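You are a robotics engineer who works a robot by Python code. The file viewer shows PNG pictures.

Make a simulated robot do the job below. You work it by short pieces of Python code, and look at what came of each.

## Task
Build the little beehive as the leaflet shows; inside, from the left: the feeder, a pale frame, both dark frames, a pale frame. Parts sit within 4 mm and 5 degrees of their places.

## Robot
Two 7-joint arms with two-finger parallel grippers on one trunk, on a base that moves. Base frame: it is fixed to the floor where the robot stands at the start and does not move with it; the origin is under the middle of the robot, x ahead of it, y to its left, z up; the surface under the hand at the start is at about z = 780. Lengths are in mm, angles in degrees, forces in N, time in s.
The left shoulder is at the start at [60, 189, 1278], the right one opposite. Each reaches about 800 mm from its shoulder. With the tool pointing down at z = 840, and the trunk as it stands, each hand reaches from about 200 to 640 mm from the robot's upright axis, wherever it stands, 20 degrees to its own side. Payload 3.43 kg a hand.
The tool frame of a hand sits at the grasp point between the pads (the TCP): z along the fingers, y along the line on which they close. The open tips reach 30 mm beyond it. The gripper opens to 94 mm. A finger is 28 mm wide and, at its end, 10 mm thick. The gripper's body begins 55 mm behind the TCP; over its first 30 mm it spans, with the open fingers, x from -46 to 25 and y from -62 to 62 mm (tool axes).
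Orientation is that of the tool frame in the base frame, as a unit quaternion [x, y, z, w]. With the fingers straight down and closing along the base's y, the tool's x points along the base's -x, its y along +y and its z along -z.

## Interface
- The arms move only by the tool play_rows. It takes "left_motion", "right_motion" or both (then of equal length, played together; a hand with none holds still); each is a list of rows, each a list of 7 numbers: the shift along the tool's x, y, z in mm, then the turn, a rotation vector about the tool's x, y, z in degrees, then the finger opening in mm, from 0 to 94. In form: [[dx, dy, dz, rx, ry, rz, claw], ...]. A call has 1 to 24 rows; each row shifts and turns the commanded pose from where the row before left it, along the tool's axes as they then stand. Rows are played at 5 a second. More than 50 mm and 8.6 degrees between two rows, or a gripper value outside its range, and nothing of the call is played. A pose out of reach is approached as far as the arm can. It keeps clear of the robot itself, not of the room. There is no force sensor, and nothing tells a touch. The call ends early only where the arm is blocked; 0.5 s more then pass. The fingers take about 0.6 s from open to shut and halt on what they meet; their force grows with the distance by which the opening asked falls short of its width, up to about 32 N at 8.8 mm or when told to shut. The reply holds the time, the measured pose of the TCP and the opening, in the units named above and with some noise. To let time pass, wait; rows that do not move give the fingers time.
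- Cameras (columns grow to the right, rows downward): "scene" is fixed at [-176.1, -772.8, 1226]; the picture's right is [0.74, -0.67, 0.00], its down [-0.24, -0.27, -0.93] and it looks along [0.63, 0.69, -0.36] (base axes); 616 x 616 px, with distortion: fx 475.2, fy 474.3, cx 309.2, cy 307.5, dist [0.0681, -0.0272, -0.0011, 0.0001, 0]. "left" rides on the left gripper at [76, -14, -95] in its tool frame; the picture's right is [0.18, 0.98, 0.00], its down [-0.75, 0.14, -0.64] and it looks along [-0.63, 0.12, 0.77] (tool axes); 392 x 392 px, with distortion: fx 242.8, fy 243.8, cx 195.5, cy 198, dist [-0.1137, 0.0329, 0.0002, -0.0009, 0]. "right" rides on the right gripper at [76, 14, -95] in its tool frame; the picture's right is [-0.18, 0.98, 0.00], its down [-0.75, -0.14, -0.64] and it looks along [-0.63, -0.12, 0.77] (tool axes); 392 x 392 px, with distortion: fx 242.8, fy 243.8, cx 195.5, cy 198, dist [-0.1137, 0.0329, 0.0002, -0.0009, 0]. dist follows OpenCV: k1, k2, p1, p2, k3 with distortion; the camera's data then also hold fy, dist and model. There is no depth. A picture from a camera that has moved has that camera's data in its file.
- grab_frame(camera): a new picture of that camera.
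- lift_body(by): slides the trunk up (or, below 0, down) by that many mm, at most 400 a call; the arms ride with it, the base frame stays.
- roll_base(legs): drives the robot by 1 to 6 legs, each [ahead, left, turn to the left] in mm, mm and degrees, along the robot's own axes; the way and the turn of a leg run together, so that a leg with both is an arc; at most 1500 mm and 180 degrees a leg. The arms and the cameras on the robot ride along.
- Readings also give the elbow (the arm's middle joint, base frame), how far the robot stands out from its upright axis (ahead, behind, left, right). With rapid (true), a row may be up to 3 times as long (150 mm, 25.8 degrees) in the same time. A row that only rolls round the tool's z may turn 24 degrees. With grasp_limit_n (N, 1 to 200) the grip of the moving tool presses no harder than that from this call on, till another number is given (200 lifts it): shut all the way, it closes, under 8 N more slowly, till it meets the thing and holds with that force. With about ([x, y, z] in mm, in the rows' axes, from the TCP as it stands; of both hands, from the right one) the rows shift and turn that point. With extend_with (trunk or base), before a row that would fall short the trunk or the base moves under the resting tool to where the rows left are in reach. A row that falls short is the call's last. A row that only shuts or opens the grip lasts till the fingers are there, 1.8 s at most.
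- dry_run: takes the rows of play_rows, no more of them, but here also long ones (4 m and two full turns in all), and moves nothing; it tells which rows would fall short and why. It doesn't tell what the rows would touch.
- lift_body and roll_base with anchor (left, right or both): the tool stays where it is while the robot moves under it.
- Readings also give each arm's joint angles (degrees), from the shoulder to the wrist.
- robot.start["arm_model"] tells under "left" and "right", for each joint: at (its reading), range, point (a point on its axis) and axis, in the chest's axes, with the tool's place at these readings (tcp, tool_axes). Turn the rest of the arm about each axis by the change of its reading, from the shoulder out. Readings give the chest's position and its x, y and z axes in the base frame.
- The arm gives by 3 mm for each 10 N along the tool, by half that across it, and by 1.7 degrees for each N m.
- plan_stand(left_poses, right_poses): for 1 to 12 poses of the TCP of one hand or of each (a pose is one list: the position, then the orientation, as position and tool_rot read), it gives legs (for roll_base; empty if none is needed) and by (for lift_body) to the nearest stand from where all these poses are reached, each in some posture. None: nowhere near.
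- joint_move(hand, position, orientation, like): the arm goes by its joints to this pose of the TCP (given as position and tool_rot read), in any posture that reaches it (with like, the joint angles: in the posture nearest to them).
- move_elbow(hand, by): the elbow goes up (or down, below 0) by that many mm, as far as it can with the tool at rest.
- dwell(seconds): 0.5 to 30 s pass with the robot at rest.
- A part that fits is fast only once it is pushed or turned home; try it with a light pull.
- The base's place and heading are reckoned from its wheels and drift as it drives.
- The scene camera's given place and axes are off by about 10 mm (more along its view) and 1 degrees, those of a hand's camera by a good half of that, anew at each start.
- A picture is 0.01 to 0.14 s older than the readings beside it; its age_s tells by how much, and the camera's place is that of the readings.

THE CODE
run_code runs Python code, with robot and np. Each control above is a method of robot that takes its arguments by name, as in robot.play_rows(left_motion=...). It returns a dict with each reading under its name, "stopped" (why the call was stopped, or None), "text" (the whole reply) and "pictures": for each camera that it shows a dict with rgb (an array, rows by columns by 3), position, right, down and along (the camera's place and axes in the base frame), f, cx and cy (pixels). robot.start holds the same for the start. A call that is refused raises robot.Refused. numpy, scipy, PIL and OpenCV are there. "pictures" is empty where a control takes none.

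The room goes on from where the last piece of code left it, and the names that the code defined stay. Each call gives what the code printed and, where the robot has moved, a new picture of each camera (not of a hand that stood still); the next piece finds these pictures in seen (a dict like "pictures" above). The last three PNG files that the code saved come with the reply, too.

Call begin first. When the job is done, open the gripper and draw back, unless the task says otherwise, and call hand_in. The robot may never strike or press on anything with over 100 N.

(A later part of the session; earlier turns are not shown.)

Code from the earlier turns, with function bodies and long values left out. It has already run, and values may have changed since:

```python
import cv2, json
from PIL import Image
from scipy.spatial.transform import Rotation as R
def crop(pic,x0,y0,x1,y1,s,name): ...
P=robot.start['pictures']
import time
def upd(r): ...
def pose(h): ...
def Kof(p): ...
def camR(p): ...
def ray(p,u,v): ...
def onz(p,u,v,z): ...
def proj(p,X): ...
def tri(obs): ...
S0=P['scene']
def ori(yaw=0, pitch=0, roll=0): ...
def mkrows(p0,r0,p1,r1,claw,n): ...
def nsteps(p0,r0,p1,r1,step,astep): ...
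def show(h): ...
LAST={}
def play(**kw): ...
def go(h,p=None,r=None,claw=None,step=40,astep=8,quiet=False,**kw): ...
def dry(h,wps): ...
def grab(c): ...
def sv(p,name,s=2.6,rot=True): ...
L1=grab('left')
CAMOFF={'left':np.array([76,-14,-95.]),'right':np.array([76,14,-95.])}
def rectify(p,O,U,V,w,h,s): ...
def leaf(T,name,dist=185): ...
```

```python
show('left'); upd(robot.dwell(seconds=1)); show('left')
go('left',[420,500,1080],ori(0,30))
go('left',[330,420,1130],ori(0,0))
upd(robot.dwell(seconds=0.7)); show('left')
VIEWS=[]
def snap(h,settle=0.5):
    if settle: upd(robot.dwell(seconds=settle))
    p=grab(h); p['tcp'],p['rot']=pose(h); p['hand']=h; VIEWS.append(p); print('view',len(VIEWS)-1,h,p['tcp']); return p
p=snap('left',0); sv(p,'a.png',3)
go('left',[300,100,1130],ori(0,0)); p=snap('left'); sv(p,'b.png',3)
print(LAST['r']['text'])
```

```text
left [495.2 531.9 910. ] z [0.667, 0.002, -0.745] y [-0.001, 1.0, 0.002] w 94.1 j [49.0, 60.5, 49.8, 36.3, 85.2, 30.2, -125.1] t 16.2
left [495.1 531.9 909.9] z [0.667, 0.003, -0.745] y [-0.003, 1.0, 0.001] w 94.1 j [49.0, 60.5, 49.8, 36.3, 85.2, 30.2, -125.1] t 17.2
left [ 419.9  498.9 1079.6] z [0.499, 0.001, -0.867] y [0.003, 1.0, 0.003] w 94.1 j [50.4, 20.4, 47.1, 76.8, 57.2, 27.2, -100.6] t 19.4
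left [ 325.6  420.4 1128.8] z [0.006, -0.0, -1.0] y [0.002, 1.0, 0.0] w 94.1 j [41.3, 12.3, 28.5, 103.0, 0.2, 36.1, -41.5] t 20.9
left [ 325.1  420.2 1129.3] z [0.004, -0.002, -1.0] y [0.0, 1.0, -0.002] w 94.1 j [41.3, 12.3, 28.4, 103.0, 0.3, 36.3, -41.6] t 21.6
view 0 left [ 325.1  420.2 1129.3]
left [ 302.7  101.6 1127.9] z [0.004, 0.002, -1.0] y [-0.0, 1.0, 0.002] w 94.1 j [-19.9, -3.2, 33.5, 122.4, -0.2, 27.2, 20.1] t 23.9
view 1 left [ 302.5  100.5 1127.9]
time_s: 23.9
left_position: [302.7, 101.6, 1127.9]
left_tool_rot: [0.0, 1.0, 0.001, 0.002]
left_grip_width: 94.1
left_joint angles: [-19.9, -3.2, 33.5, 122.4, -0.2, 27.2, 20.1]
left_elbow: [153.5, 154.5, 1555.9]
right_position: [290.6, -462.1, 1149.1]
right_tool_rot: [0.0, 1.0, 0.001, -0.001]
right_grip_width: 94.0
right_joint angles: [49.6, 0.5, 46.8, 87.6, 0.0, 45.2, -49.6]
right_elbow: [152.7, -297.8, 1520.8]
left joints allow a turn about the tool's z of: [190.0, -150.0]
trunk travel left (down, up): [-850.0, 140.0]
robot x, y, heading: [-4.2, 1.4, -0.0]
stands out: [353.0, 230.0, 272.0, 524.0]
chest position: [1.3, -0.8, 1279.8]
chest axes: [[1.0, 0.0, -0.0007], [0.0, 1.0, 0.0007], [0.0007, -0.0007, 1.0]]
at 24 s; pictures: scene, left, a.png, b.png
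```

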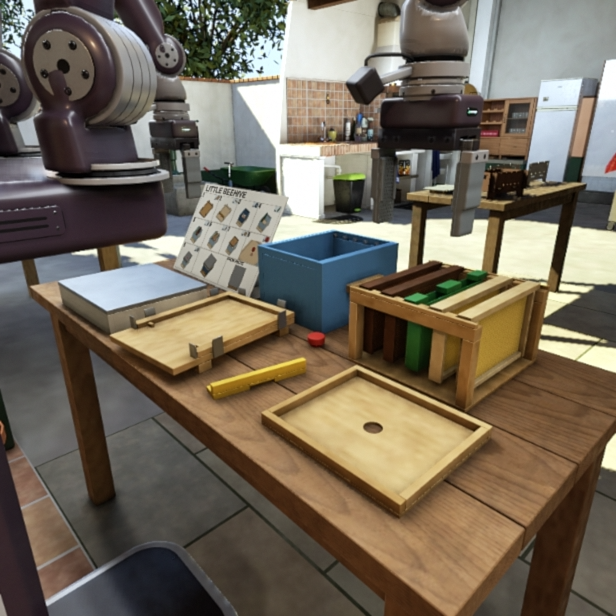

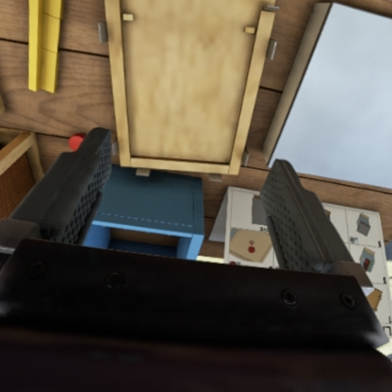

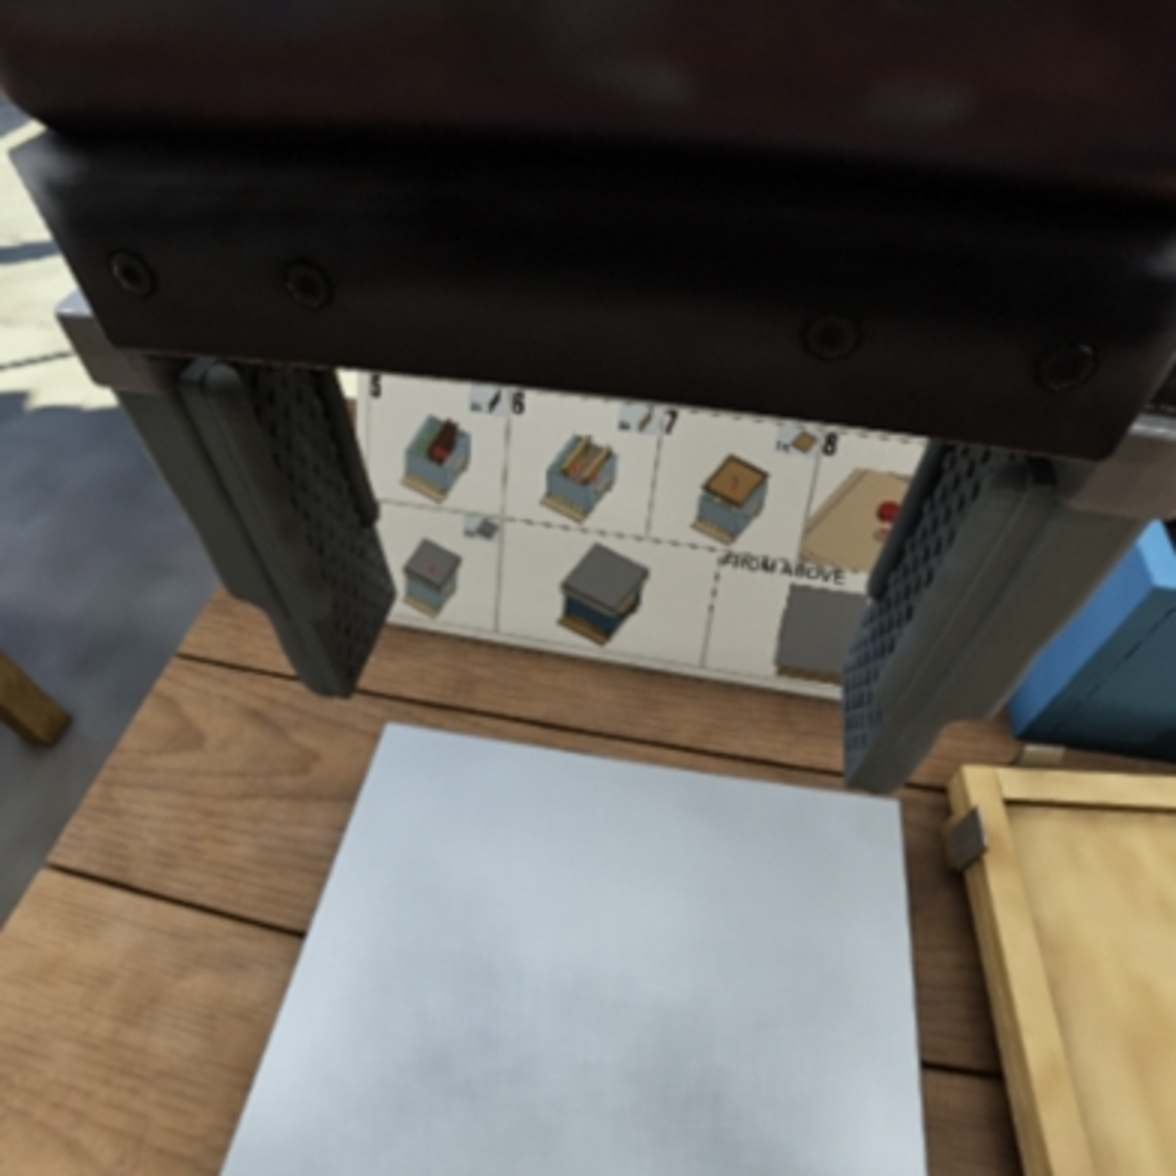

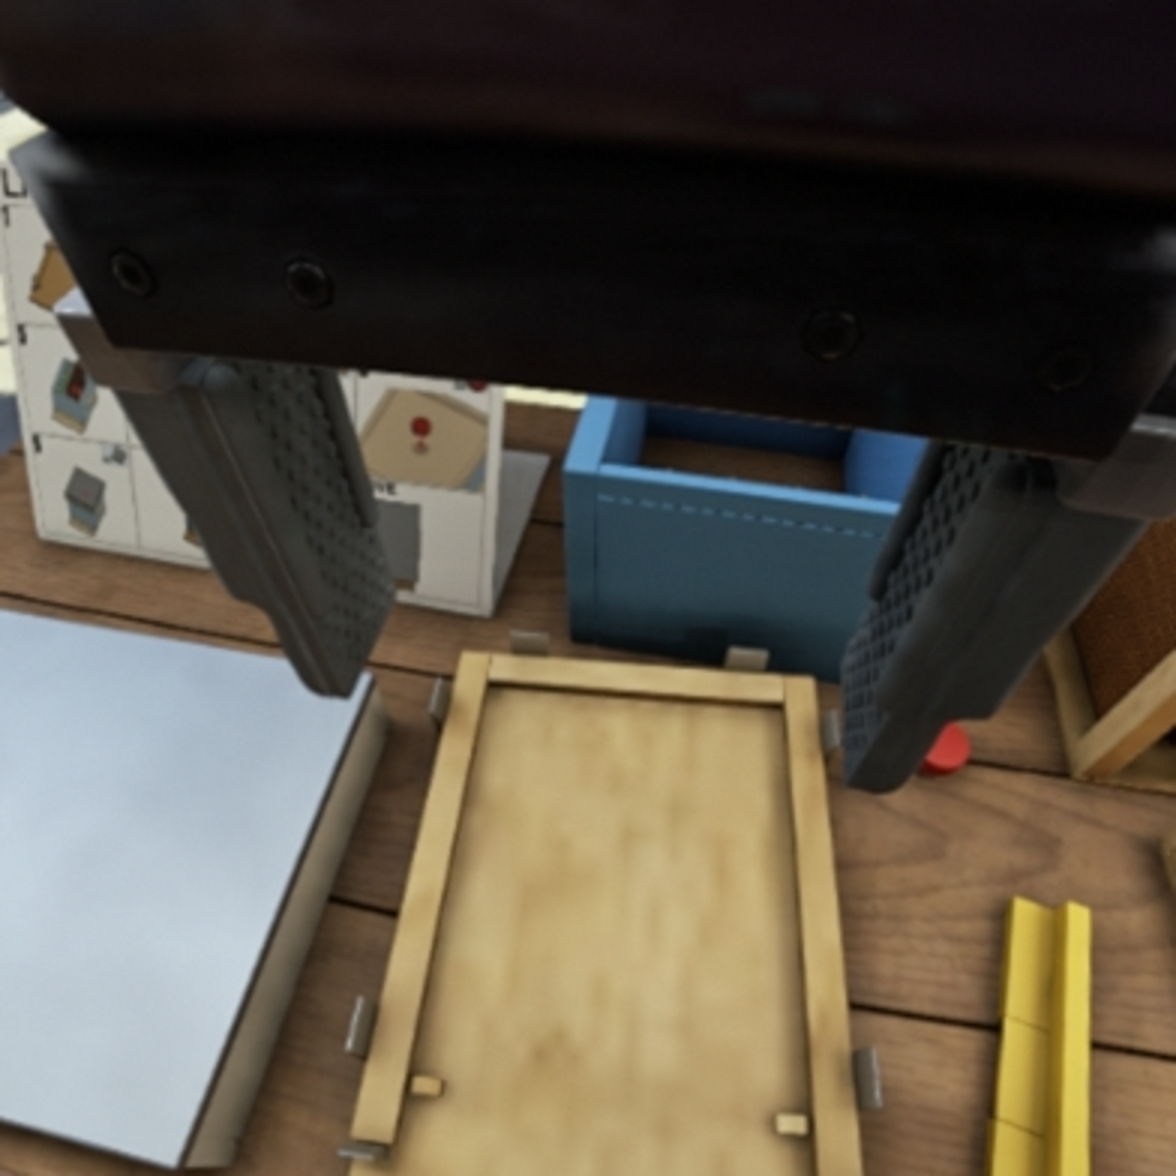

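```python
def gof(h,p=None,r=None,tol=0.8,n=2,**kw):
    p0,r0=pose(h); p=p0 if p is None else np.array(p,float); r=r0 if r is None else r
    res=go(h,p,r,quiet=True,**kw)
    for i in range(n):
        if res['stopped']: break
        q,rr=pose(h)
        if np.linalg.norm(q-p)<tol and np.degrees((rr.inv()*r).magnitude())<0.3: break
        res=go(h,p,r,quiet=True)
    show(h); return res
def sheet(ps,name,s=1.5,cols=3):
    ims=[np.array(Image.fromarray(p['rgb'].astype(np.uint8)).resize((int(392*s),)*2,Image.BICUBIC).rotate(180))[int(110*s):] for p in ps]
    while len(ims)%cols: ims.append(ims[0]*0)
    Image.fromarray(np.vstack([np.hstack(ims[i:i+cols]) for i in range(0,len(ims),cols)])).save(name)
i0=len(VIEWS)
for pos,o in [([270,70,1060],ori(0,-15)),([300,60,1030],ori(-45,0)),([330,30,1060],ori(-90,0)),([330,-80,1030],ori(-45,-15)),([330,-100,1060],ori(0,0)),([330,-60,1040],ori(45,0)),([330,30,1060],ori(90,0)),([330,150,1040],ori(45,-10)),([350,70,1000],ori(0,0))]:
    go('left',pos,o); snap('left')
sheet(VIEWS[i0:],'a.png',1.3)
```

```text
left [ 270.    69.4 1061.3] z [-0.262, -0.0, -0.965] y [-0.002, 1.0, 0.0] w 94.1 j [-24.4, 12.7, 37.8, 113.2, 12.2, 30.7, 13.3] t 26.1
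view 2 left [ 270.1   69.4 1061.3]
left [ 298.6   60.5 1032.6] z [-0.005, -0.002, -1.0] y [0.706, 0.708, -0.005] w 94.1 j [-27.8, 11.8, 43.9, 112.8, 1.0, 11.7, -18.0] t 28.6
view 3 left [ 298.6   60.5 1032.6]
left [ 328.8   30.6 1057.3] z [-0.001, 0.001, -1.0] y [1.0, -0.003, -0.001] w 94.1 j [-30.3, 13.3, 38.7, 107.4, -0.1, 20.5, -59.9] t 30.8
view 4 left [ 328.8   30.2 1057.2]
left [ 329.4  -82.4 1030.5] z [-0.184, 0.188, -0.965] y [0.708, 0.706, 0.003] w 94.1 j [-44.9, 38.1, 28.2, 80.7, -0.2, 48.2, 0.0] t 33.0
view 5 left [ 329.7  -82.6 1030.5]
left [ 331.4  -97.1 1060.2] z [0.002, -0.008, -1.0] y [0.0, 1.0, -0.008] w 94.1 j [-46.4, 25.4, 32.5, 90.8, 0.5, 30.9, 46.1] t 35.1
view 6 left [ 331.9  -97.2 1060.3]
left [ 330.   -59.  1038.4] z [-0.003, 0.003, -1.0] y [-0.711, 0.704, 0.004] w 94.1 j [-42.5, 23.9, 36.0, 95.0, -0.2, 25.2, 87.9] t 37.1
view 7 left [ 330.   -59.3 1038.6]
left [ 330.    29.9 1060. ] z [0.003, 0.0, -1.0] y [-1.0, -0.006, -0.003] w 94.1 j [-30.4, 12.5, 39.0, 107.4, 0.1, 20.8, 120.6] t 39.3
view 8 left [ 330.2   29.4 1060. ]
left [ 329.1  149.8 1039.9] z [-0.122, -0.122, -0.985] y [-0.711, 0.703, 0.001] w 94.1 j [-2.3, 9.3, 49.5, 103.6, 17.5, 25.3, 31.2] t 41.6
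view 9 left [ 329.3  149.7 1040.3]
left [ 350.9   68.4 1001. ] z [-0.004, -0.002, -1.0] y [0.004, 1.0, -0.002] w 94.1 j [-22.3, 17.2, 51.1, 96.2, 0.7, 15.5, 21.5] t 43.8
view 10 left [ 350.9   68.6 1001. ]
at 44 s; pictures: scene, left, a.png
```

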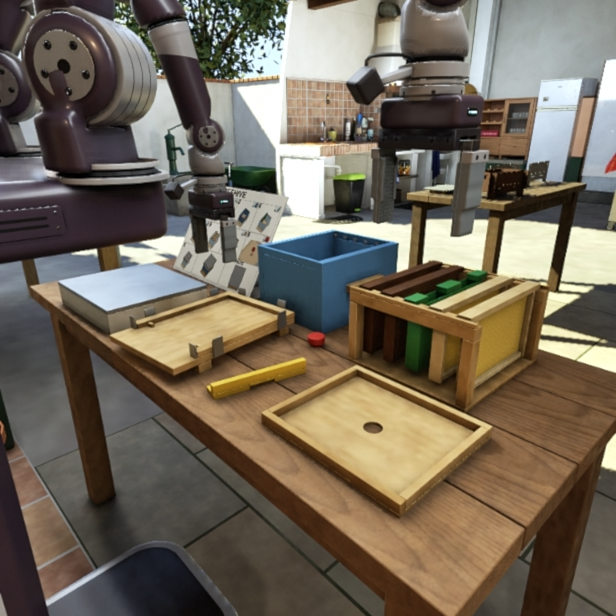

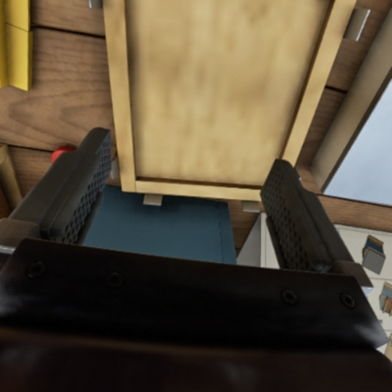

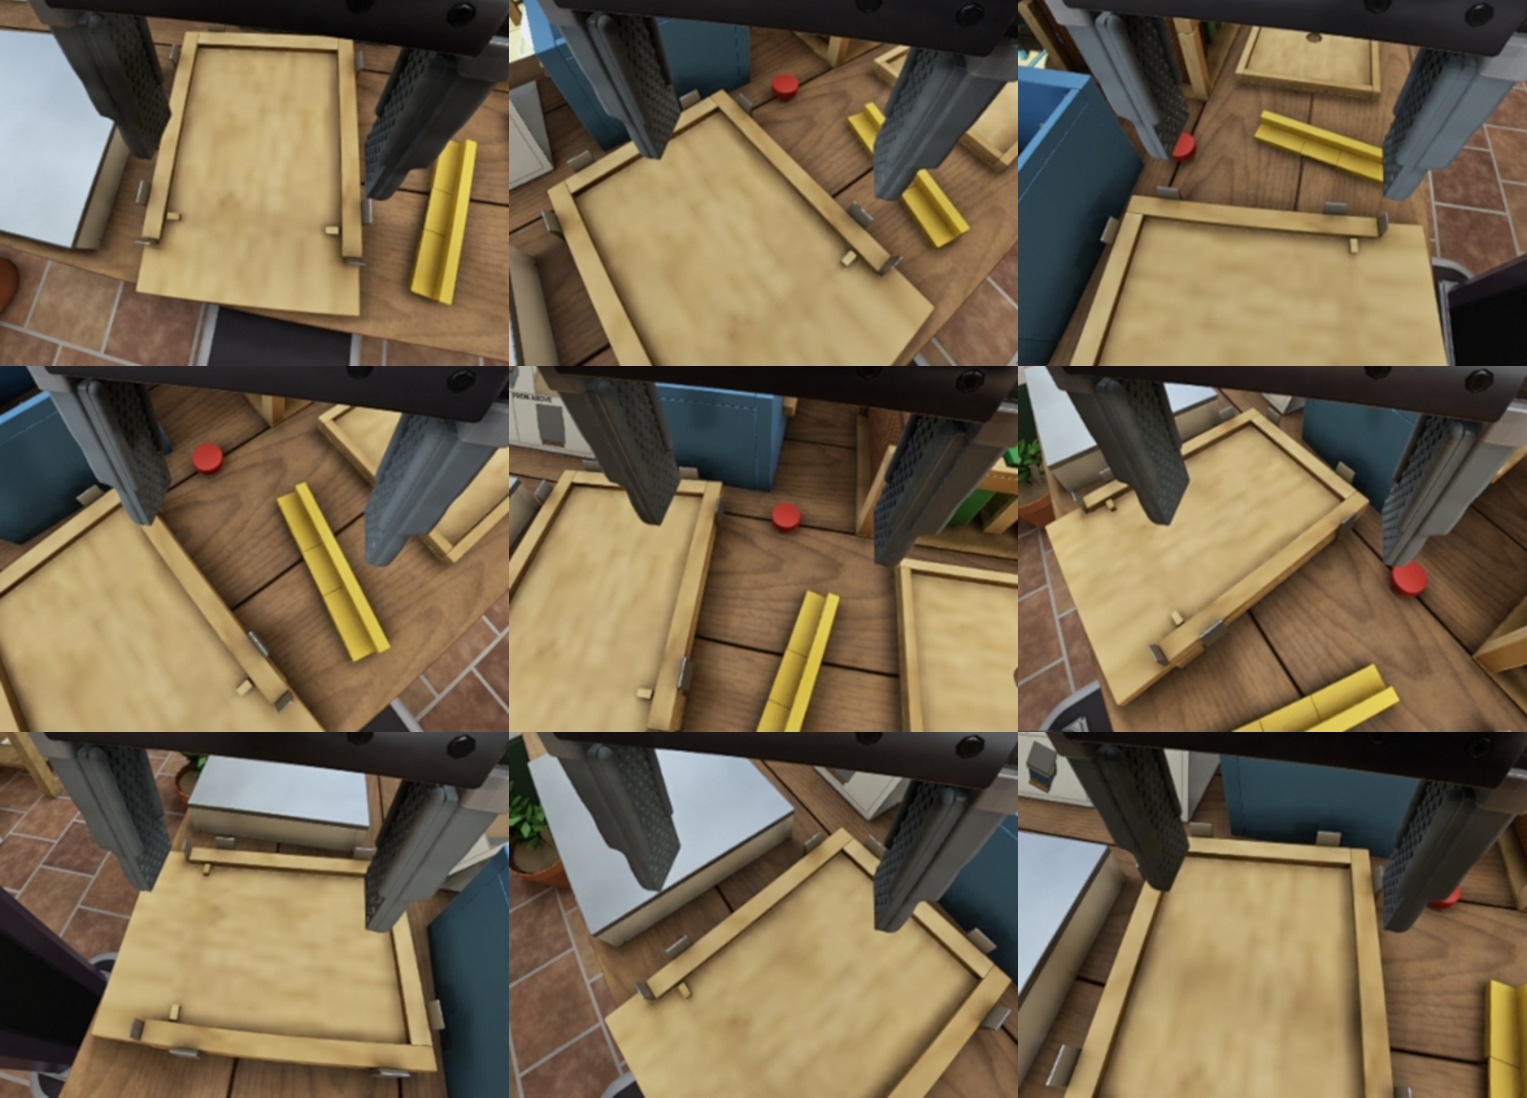

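```python
go('left',[330,200,1120],ori(0,0)); go('left',[300,400,1120],ori(0,0))
i0=len(VIEWS)
for pos,o in [([300,-380,1080],ori(0,-12)),([340,-330,1040],ori(45,0)),([340,-200,1060],ori(90,0)),([330,-130,1030],ori(45,-15)),([330,-30,1060],ori(90,0)),([280,30,1060],ori(0,-15)),([340,-100,1060],ori(0,0)),([330,-130,1040],ori(-45,0)),([330,-250,1050],ori(-90,0))]:
    go('right',pos,o); snap('right')
sheet(VIEWS[i0:],'a.png',1.3)
```

```text
left [ 330.2  201.2 1123.8] z [0.002, -0.0, -1.0] y [0.002, 1.0, 0.0] w 94.1 j [2.8, -6.4, 42.5, 114.0, 0.0, 29.8, -2.9] t 45.8
left [ 301.7  403.3 1116.1] z [0.0, 0.002, -1.0] y [0.002, 1.0, 0.002] w 94.1 j [41.6, 4.5, 39.8, 103.4, 0.0, 32.1, -41.8] t 48.1
right [ 299.9 -380.  1080.5] z [-0.203, 0.0, -0.979] y [0.002, 1.0, -0.0] w 94.0 j [34.4, 4.9, 52.8, 90.0, -9.7, 42.5, -26.5] t 49.8
view 11 right [ 299.9 -380.  1080.6]
right [ 337.7 -331.4 1040.3] z [-0.004, -0.002, -1.0] y [-0.707, 0.707, 0.002] w 94.0 j [27.1, 5.1, 57.0, 94.0, -0.6, 24.0, -71.6] t 52.0
view 12 right [ 337.6 -332.  1041.9]
right [ 341.3 -197.7 1061.2] z [0.004, 0.001, -1.0] y [-1.0, -0.006, -0.004] w 94.0 j [2.2, -2.7, 56.9, 102.8, 0.4, 22.8, -92.9] t 54.2
view 13 right [ 341.2 -197.6 1061.2]
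right [ 330.1 -129.7 1028.8] z [-0.19, -0.185, -0.964] y [-0.702, 0.712, 0.002] w 94.0 j [-17.4, 9.7, 58.1, 89.6, -11.5, 36.9, -17.1] t 56.5
view 14 right [ 329.9 -130.  1029.2]
right [ 327.7  -29.9 1061. ] z [0.007, 0.004, -1.0] y [-1.0, -0.001, -0.007] w 94.0 j [-30.4, 0.7, 56.6, 95.5, 0.1, 26.7, -59.7] t 58.8
view 15 right [ 328.2  -30.2 1059.2]
right [ 280.6   29.7 1059.8] z [-0.264, -0.009, -0.965] y [-0.011, 1.0, -0.007] w 94.0 j [-38.5, 11.5, 49.4, 89.9, 13.6, 42.2, 26.8] t 62.7
view 16 right [ 280.4   29.6 1059.9]
right [ 339.4 -100.1 1062.4] z [0.0, 0.004, -1.0] y [0.002, 1.0, 0.004] w 94.0 j [-17.3, -1.1, 55.9, 100.2, 0.6, 24.9, 16.9] t 64.6
view 17 right [ 339.5 -100.4 1062.5]
right [ 329.5 -131.5 1038.3] z [0.003, 0.003, -1.0] y [0.711, 0.704, 0.004] w 94.0 j [-11.8, -1.1, 58.7, 102.7, 0.4, 19.4, 56.7] t 66.9
view 18 right [ 329.5 -131.6 1038.2]
right [ 332.6 -249.1 1049.4] z [0.001, 0.001, -1.0] y [1.0, 0.001, 0.001] w 94.0 j [12.7, -0.6, 56.6, 103.5, 0.2, 20.3, 77.1] t 69.6
view 19 right [ 332.6 -249.1 1049.3]
at 70 s; pictures: scene, right, left, a.png
```

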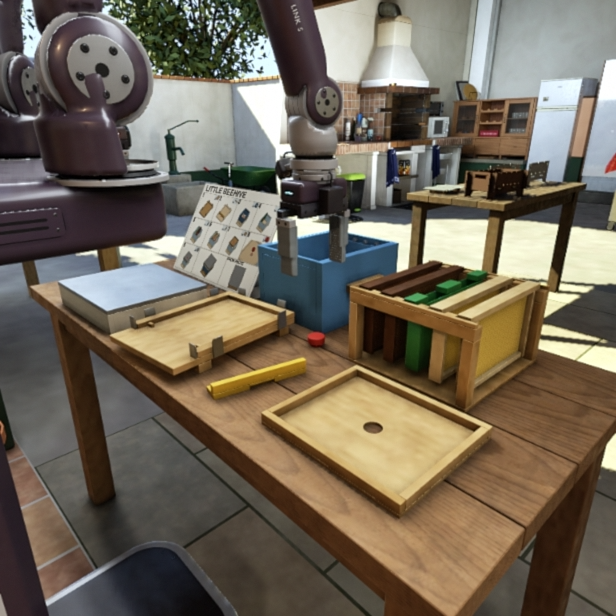

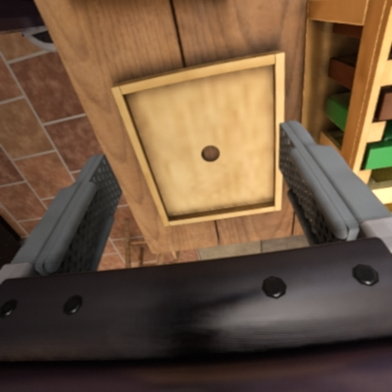

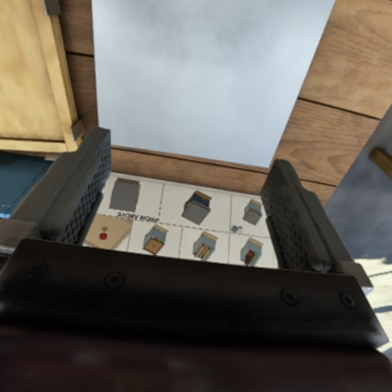

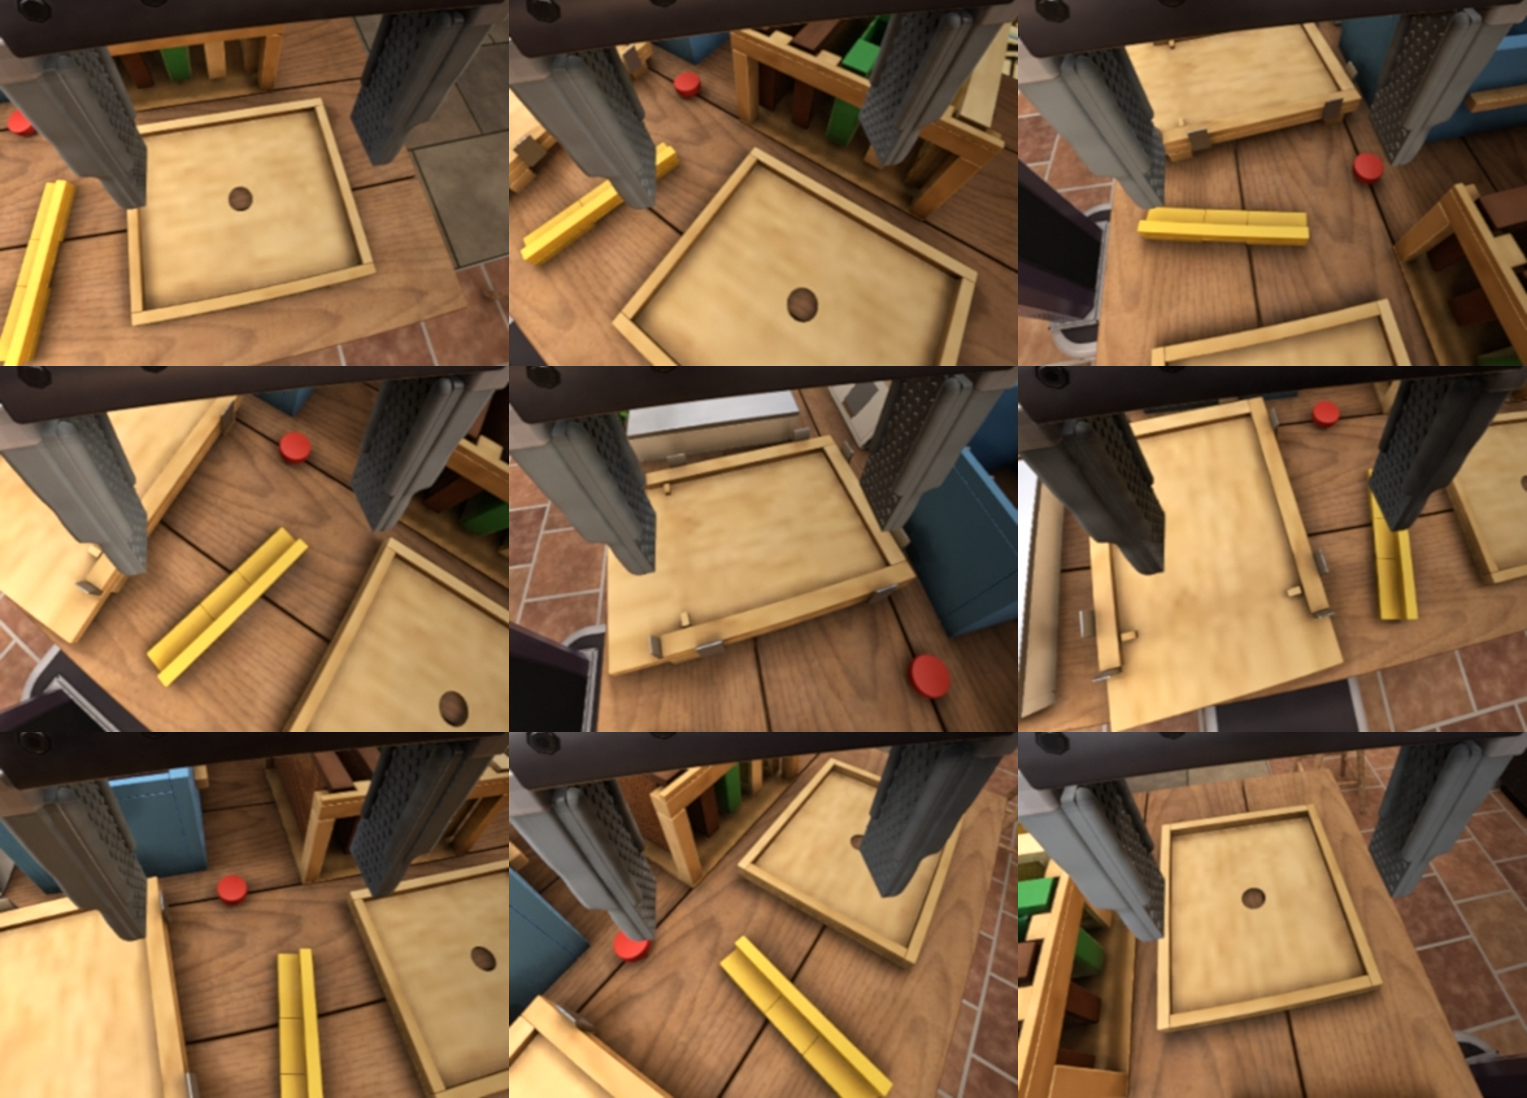

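```python
from PIL import ImageDraw
def fmask(h):
    m=np.zeros((392,392),np.uint8)
    pts=[(0,0),(391,0),(391,262),(345,240),(322,195),(300,172),(290,155),(272,155),(257,190),(265,260),(88,240),(115,180),(115,124),(90,124),(75,148),(58,150),(5,215),(0,215)]
    pts=np.array(pts)
    if h=='right': pts=np.c_[391-pts[:,0],pts[:,1]-4]
    cv2.fillPoly(m,[pts.astype(np.int32)],1); return m
FM={h:fmask(h) for h in('left','right')}
def ortho(p,z,x0,x1,y0,y1,s=3,grid=20,name=None,gain=1):
    # picture up = +x, picture left = +y
    im=rectify(p,[x1,y1,z],[0,-1,0],[-1,0,0],y1-y0,x1-x0,s)
    im=Image.fromarray(np.clip(im*float(gain),0,255).astype(np.uint8)); d=ImageDraw.Draw(im)
    if grid:
        for x in np.arange(np.ceil(x0/grid)*grid,x1,grid):
            d.text((0,(x1-x)*s-5),str(int(x)),fill=(0,255,255))
            for y in np.arange(np.ceil(y0/grid)*grid,y1,grid):
                u,v=(y1-y)*s,(x1-x)*s; d.line([u-2,v,u+2,v],fill=(0,255,255)); d.line([u,v-2,u,v+2],fill=(0,255,255))
        for y in np.arange(np.ceil(y0/grid)*grid,y1,grid): d.text(((y1-y)*s-8,0),str(int(y)),fill=(0,255,255))
    if name: im.save(name)
    return im
ortho(VIEWS[2],822,120,540,-220,280,2.6,20,'a.png'); ortho(VIEWS[11],800,140,520,-560,-60,2.6,20,'b.png'); ortho(VIEWS[15],822,120,540,-180,320,2.6,20,'c.png')
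```

```text
at 70 s; pictures: a.png, b.png, c.png
```

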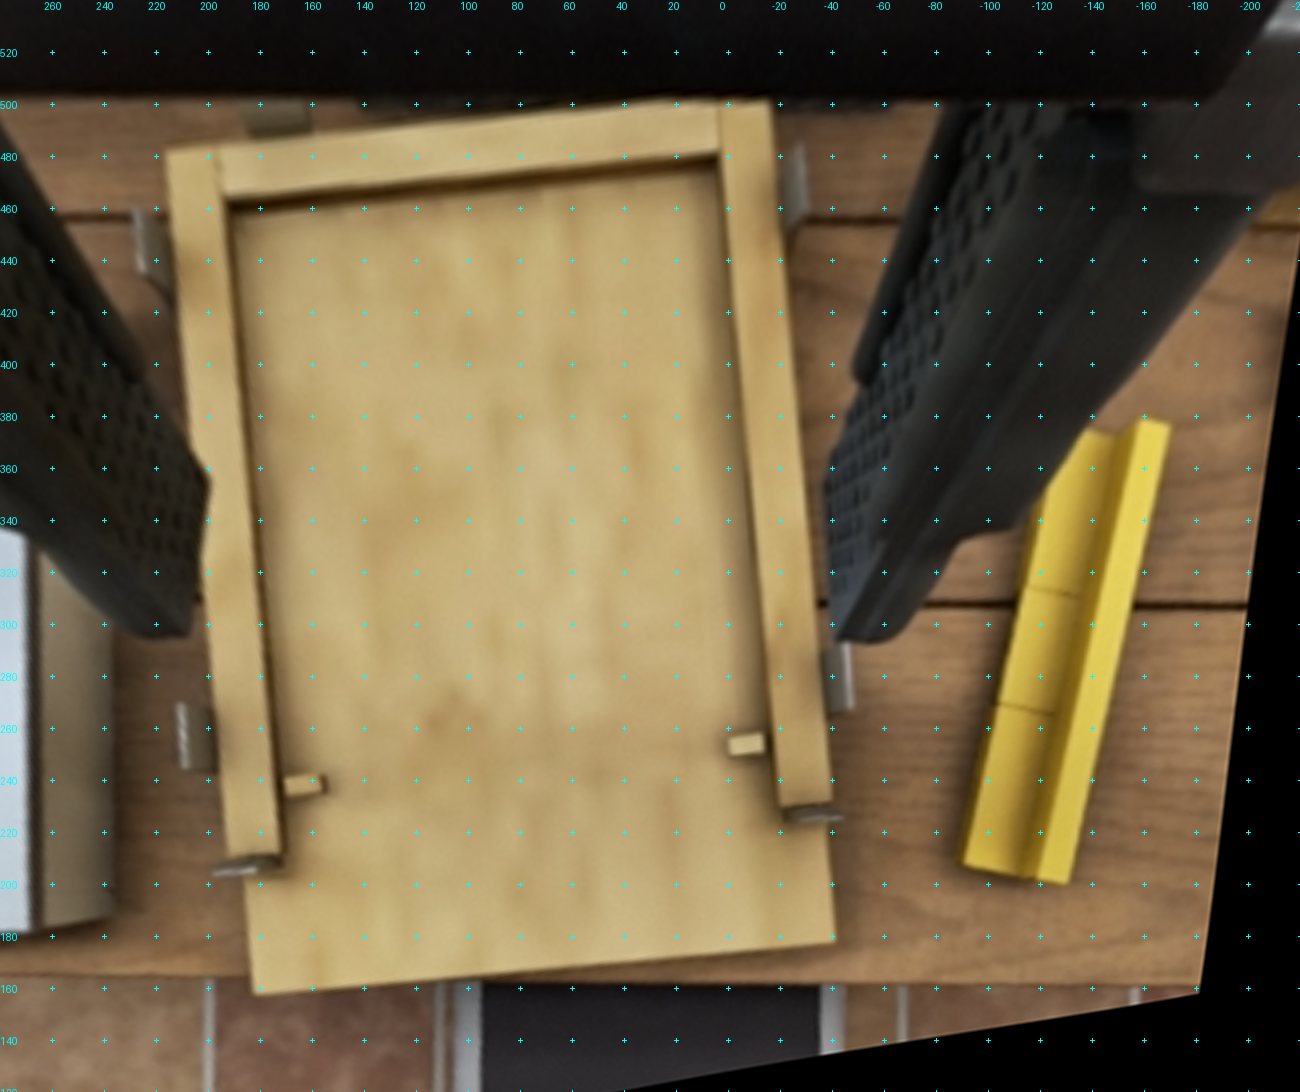

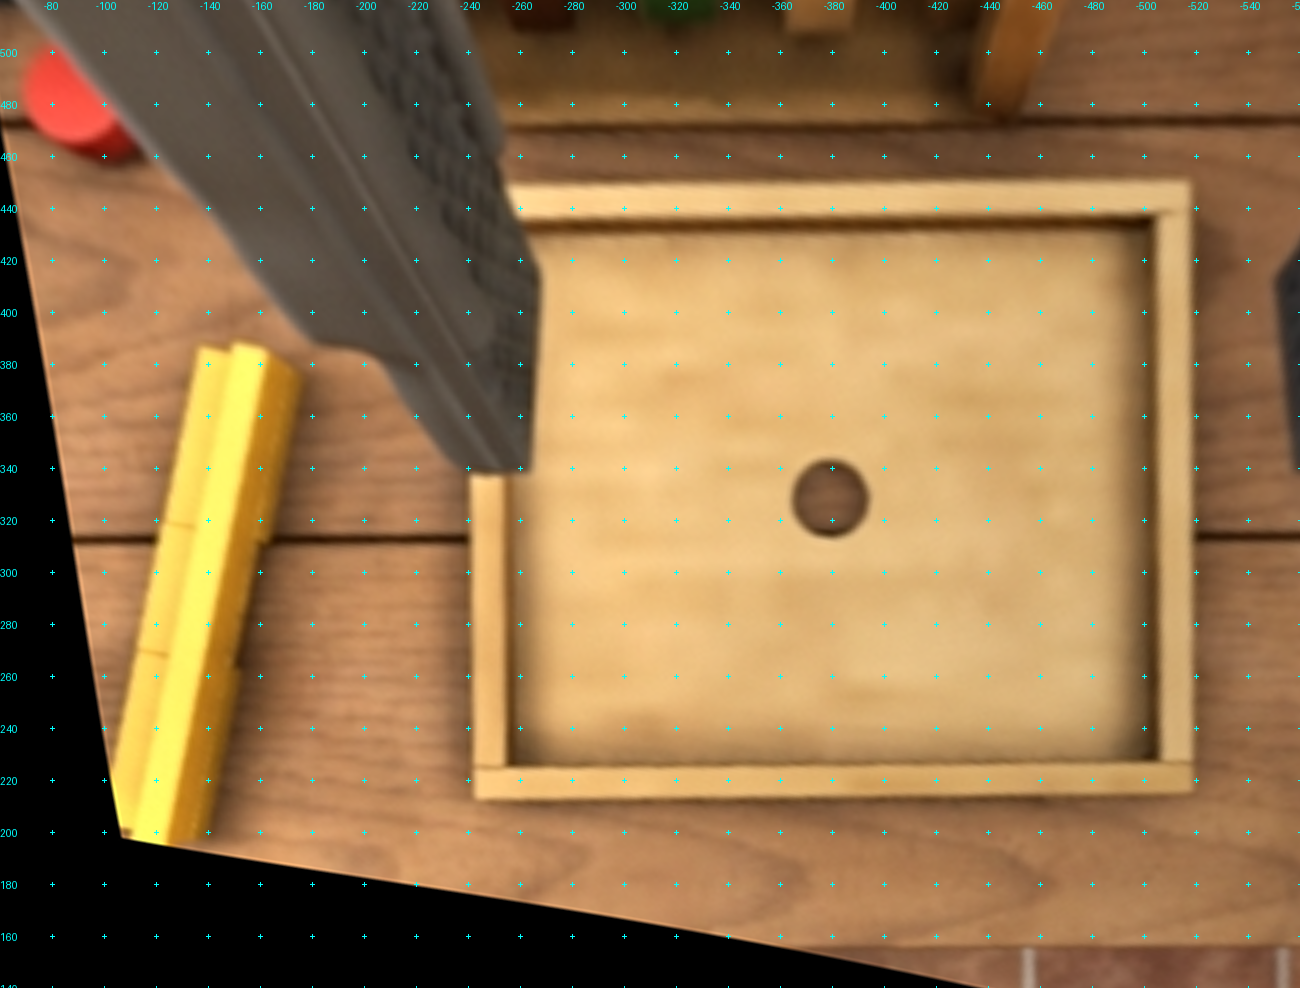

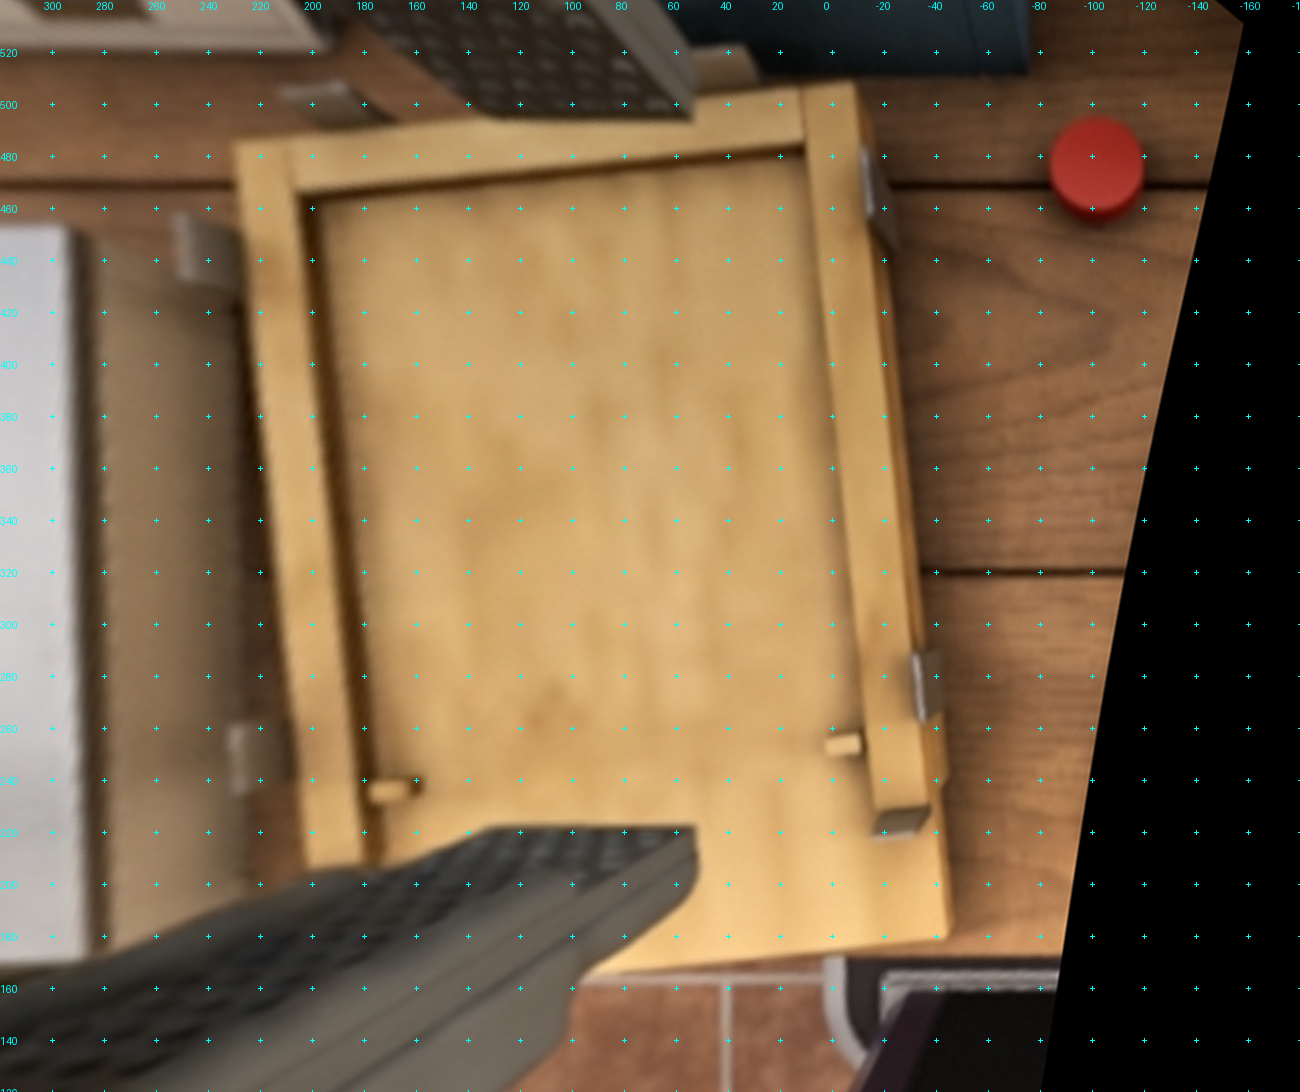

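```python
from scipy.optimize import least_squares
CAL={'left':np.zeros(6),'right':np.zeros(6)}
def cal(p,c=None):
    c=CAL[p['hand']] if c is None else c
    q=dict(p); M=camR(p); U,_,Vt=np.linalg.svd(M); M=U@Vt
    q['position']=np.array(p['position'])+M@c[:3]; M2=M@R.from_rotvec(np.radians(c[3:])).as_matrix()
    q['right'],q['down'],q['along']=M2.T; return q
def patch(p,X,half,s=1.5):
    n=int(2*half*s)+1; t=(np.arange(n)-(n-1)/2)/s
    xx,yy=np.meshgrid(t,t); W=np.c_[X[0]+xx.ravel(),X[1]+yy.ravel(),np.full(n*n,X[2])]
    c=(W-p['position'])@camR(p)
    if c[:,2].min()<40 or np.abs(c[:,:2]/c[:,2:]).max()>1.1: return None,None
    q=proj(p,W).reshape(n,n,2).astype(np.float32)
    g=np.log(p['rgb'].astype(np.float32).mean(2)+10)
    im=cv2.remap(g,q[...,0],q[...,1],cv2.INTER_CUBIC,borderMode=cv2.BORDER_REPLICATE)
    m=cv2.remap(FM[p['hand']],q[...,0],q[...,1],cv2.INTER_NEAREST)
    im=cv2.GaussianBlur(im,(0,0),1.0*s)-cv2.GaussianBlur(im,(0,0),5*s)
    return im,m
ZP={'t':780.,'f':816.,'c':785.}
LM=[('t',x,y) for x,y in [(400,-70),(420,-100),(350,-75),(315,-75),(270,-75),(225,-70),(430,-160),(420,-195),(315,-205),(260,-195),(215,-185),(370,-205),(180,-300),(180,-380),(180,-450),(180,-200),(315,-560),(400,-560),(240,-560)]]
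LM+=[('f',x,y) for x in(205,260,310,360,415) for y in (45,95,135)]
LM+=[('c',x,y) for x in(275,328,385) for y in (-310,-379,-450)]
def match(search=10,half=22,thr=0.6,views=None):
    obs=[]; s=1.5
    for li,(pl,x,y) in enumerate(LM):
        X=np.array([x,y,ZP[pl]]); c=[]
        for vi in views:
            p=cal(VIEWS[vi]); a,m=patch(p,X,half+search)
            if a is None: continue
            k=int(search*s)
            if m[k:-k,k:-k].min()==0: continue
            d=X-p['position']; c.append((np.linalg.norm(d)**2/abs(d[2]),vi,a,p))
        c.sort(key=lambda t:t[0]); best=[]
        for ref in c[:3]:
            T=ref[2][k:-k,k:-k]; o=[]
            for _,vi,a,p in c:
                r=cv2.matchTemplate(a,T,cv2.TM_CCOEFF_NORMED); iy,ix=np.unravel_index(r.argmax(),r.shape)
                if r.max()<thr or not(0<iy<r.shape[0]-1 and 0<ix<r.shape[1]-1): continue
                Hs=np.array([[r[iy,ix+1]-2*r[iy,ix]+r[iy,ix-1],(r[iy+1,ix+1]+r[iy-1,ix-1]-r[iy+1,ix-1]-r[iy-1,ix+1])/4],[0,r[iy+1,ix]-2*r[iy,ix]+r[iy-1,ix]]]);Hs[1,0]=Hs[0,1]
                g=np.array([r[iy,ix+1]-r[iy,ix-1],r[iy+1,ix]-r[iy-1,ix]])/2
                w,v=np.linalg.eigh(-Hs)
                if w.min()<=0: continue
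                dd=np.clip(-np.linalg.solve(Hs,g),-1,1)
                Y=X+np.array([(ix+dd[0]-k)/s,(iy+dd[1]-k)/s,0]); uv=proj(p,Y)[0]
                Wt=v@np.diag(np.sqrt(w/w.max()))@v.T
                o.append((li,vi,uv,Wt,r.max()))
            if len(o)>len(best): best=o
        if len(best)>=3: obs+=best
    return obs
def solve(obs):
    ids=sorted({o[0] for o in obs}); ix={l:i for i,l in enumerate(ids)}
    nrm=[cv2.undistortPointsIter(np.array([[o[2]]],float),Kof(VIEWS[o[1]]),np.array(VIEWS[o[1]]['dist'],float),None,None,(3,50,1e-9))[0,0] for o in obs]
    vs=sorted({o[1] for o in obs})
    def f(x):
        C={vi:cal(VIEWS[vi],x[:6] if VIEWS[vi]['hand']=='left' else x[6:12]) for vi in vs}; Z=dict(zip('tfc',x[12:15])); r=[]
        for o,n in zip(obs,nrm):
            p=C[o[1]]; d=camR(p)@[n[0],n[1],1]; z=Z[LM[o[0]][0]]; Y=p['position']+d*(z-p['position'][2])/d[2]
            r+=list(o[3]@(Y[:2]-x[15+2*ix[o[0]]:17+2*ix[o[0]]]))
        return np.r_[r,x[:3]/8,x[3:6]/1,x[6:9]/8,x[9:12]/1]
    x0=np.r_[CAL['left'],CAL['right'],[ZP[k] for k in'tfc'],np.array([LM[l][1:] for l in ids],float).ravel()]
    s=least_squares(f,x0,loss='soft_l1',f_scale=0.7,max_nfev=25)
    CAL['left']=s.x[:6];CAL['right']=s.x[6:12];ZP.update(dict(zip('tfc',s.x[12:15])))
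    r=np.linalg.norm(s.fun[:-12].reshape(-1,2),axis=1)
    sd=np.sqrt(np.diag(np.linalg.pinv(s.jac.T@s.jac)))[:15]*0.6
    print(len(obs),'median',np.median(r).round(2),np.round(s.x[:15],2).tolist(),'sd',np.round(sd,2).tolist())
    print({vi:(sum(o[1]==vi for o in obs),round(float(np.median([a for a,o in zip(r,obs) if o[1]==vi])),1)) for vi in vs})
t=time.time()
for se in (12,6,4):
    obs=match(se,views=range(1,20)); solve(obs); print(time.time()-t)
```

```text
304 median 0.51 [1.29, 2.53, -0.21, 0.18, 0.53, -0.35, 2.02, 2.78, 8.76, 0.29, -0.08, 0.02, 782.3, 817.69, 787.15] sd [0.54, 0.64, 0.51, 0.09, 0.07, 0.05, 0.63, 0.69, 0.49, 0.09, 0.08, 0.05, 0.64, 0.55, 0.8]
{1: (19, 0.2), 2: (19, 1.0), 3: (17, 0.2), 4: (18, 0.5), 5: (19, 0.5), 6: (19, 0.7), 7: (16, 1.4), 8: (13, 0.4), 9: (9, 0.9), 10: (14, 0.7), 11: (10, 0.3), 12: (13, 0.8), 13: (20, 0.3), 14: (14, 0.4), 15: (18, 0.8), 16: (23, 0.9), 17: (19, 0.4), 18: (13, 0.4), 19: (11, 0.3)}
23.582538604736328
292 median 0.51 [1.26, 2.56, -0.18, 0.2, 0.52, -0.34, 2.16, 2.73, 8.86, 0.29, -0.09, 0.01, 782.27, 817.58, 787.04] sd [0.55, 0.67, 0.52, 0.09, 0.07, 0.05, 0.7, 0.73, 0.51, 0.1, 0.09, 0.05, 0.66, 0.57, 0.86]
{1: (18, 0.2), 2: (18, 1.0), 3: (17, 0.3), 4: (18, 0.5), 5: (19, 0.5), 6: (19, 0.6), 7: (16, 1.4), 8: (12, 0.5), 9: (9, 0.9), 10: (13, 0.7), 11: (10, 0.3), 12: (12, 0.9), 13: (20, 0.3), 14: (14, 0.4), 15: (16, 0.9), 16: (22, 0.9), 17: (17, 0.4), 18: (11, 0.5), 19: (11, 0.3)}
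41.433077812194824
293 median 0.5 [1.25, 2.73, -0.18, 0.22, 0.53, -0.35, 2.15, 2.69, 8.86, 0.28, -0.09, 0.01, 782.19, 817.61, 787.04] sd [0.54, 0.65, 0.51, 0.09, 0.07, 0.05, 0.68, 0.72, 0.5, 0.1, 0.09, 0.05, 0.64, 0.56, 0.85]
{1: (18, 0.2), 2: (18, 0.9), 3: (17, 0.3), 4: (18, 0.5), 5: (19, 0.5), 6: (19, 0.5), 7: (16, 1.3), 8: (12, 0.4), 9: (9, 0.8), 10: (14, 0.6), 11: (10, 0.3), 12: (12, 0.9), 13: (20, 0.3), 14: (14, 0.4), 15: (16, 0.9), 16: (22, 0.8), 17: (17, 0.4), 18: (11, 0.5), 19: (11, 0.3)}
59.73319911956787
at 70 s; pictures: none, as the robot has not moved
```

```python
i0=len(VIEWS)
go('right',[330,-150,1000],ori(-13,0))
go('right',[270,-135,900],ori(-13,0)); snap('right')
go('right',[380,-155,900],ori(-13,0)); snap('right')
go('right',[400,-200,1080],ori(0,0))
go('right',[540,-320,1090],ori(0,0)); snap('right')
go('right',[640,-320,1090],ori(0,0)); snap('right')
go('right',[600,-200,1100],ori(0,0)); snap('right')
go('right',[600,-20,1120],ori(0,0)); snap('right')
sheet(VIEWS[i0:],'a.png',1.3)
```

```text
right [ 328.8 -149.1  999.8] z [-0.004, -0.002, -1.0] y [0.226, 0.974, -0.002] w 94.0 j [-8.3, 6.8, 61.2, 99.7, -0.4, 12.6, 21.8] t 72.6
right [ 269.8 -135.9  902.3] z [-0.002, 0.002, -1.0] y [0.226, 0.974, 0.002] w 94.0 j [-13.5, 7.4, 88.1, 83.1, 5.3, 1.4, 21.2] t 73.8
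view 20 right [ 269.7 -135.9  902.6]
right [ 379.8 -156.1  898.1] z [-0.005, 0.007, -1.0] y [0.227, 0.974, 0.005] w 94.0 j [-5.6, 27.1, 71.5, 67.9, 1.2, 13.8, 17.5] t 75.3
view 21 right [ 380.  -156.   898.5]
right [ 397.7 -197.2 1081.7] z [0.0, 0.006, -1.0] y [0.006, 1.0, 0.006] w 94.0 j [1.8, -0.9, 59.7, 85.8, 0.5, 35.3, -1.9] t 77.8
right [ 543.  -320.7 1087.4] z [0.006, 0.0, -1.0] y [-0.004, 1.0, -0.0] w 94.0 j [15.4, 38.5, 31.3, 56.8, 0.2, 53.1, -15.7] t 80.0
view 22 right [ 543.1 -320.8 1087.1]
right [ 574.3 -321.5 1089.7] z [0.0, -0.004, -1.0] y [-0.004, 1.0, -0.004] w 94.0 j [14.4, 53.4, 12.6, 58.4, -0.4, 55.4, -14.4] t 82.3
view 23 right [ 574.4 -321.5 1089.4]
right [ 592.7 -228.3 1094.9] z [0.002, 0.0, -1.0] y [-0.004, 1.0, -0.0] w 94.0 j [4.2, 56.0, 8.4, 59.8, -0.1, 55.6, -4.3] t 84.1
view 24 right [ 592.8 -228.2 1094.5]
right [ 592.9 -171.2 1100.6] z [0.002, 0.0, -1.0] y [-0.004, 1.0, -0.0] w 94.0 j [-1.8, 55.9, 6.8, 61.3, -0.1, 55.9, 1.8] t 85.5
view 25 right [ 594.4 -171.2 1102.2]
at 86 s; pictures: scene, right, a.png
```

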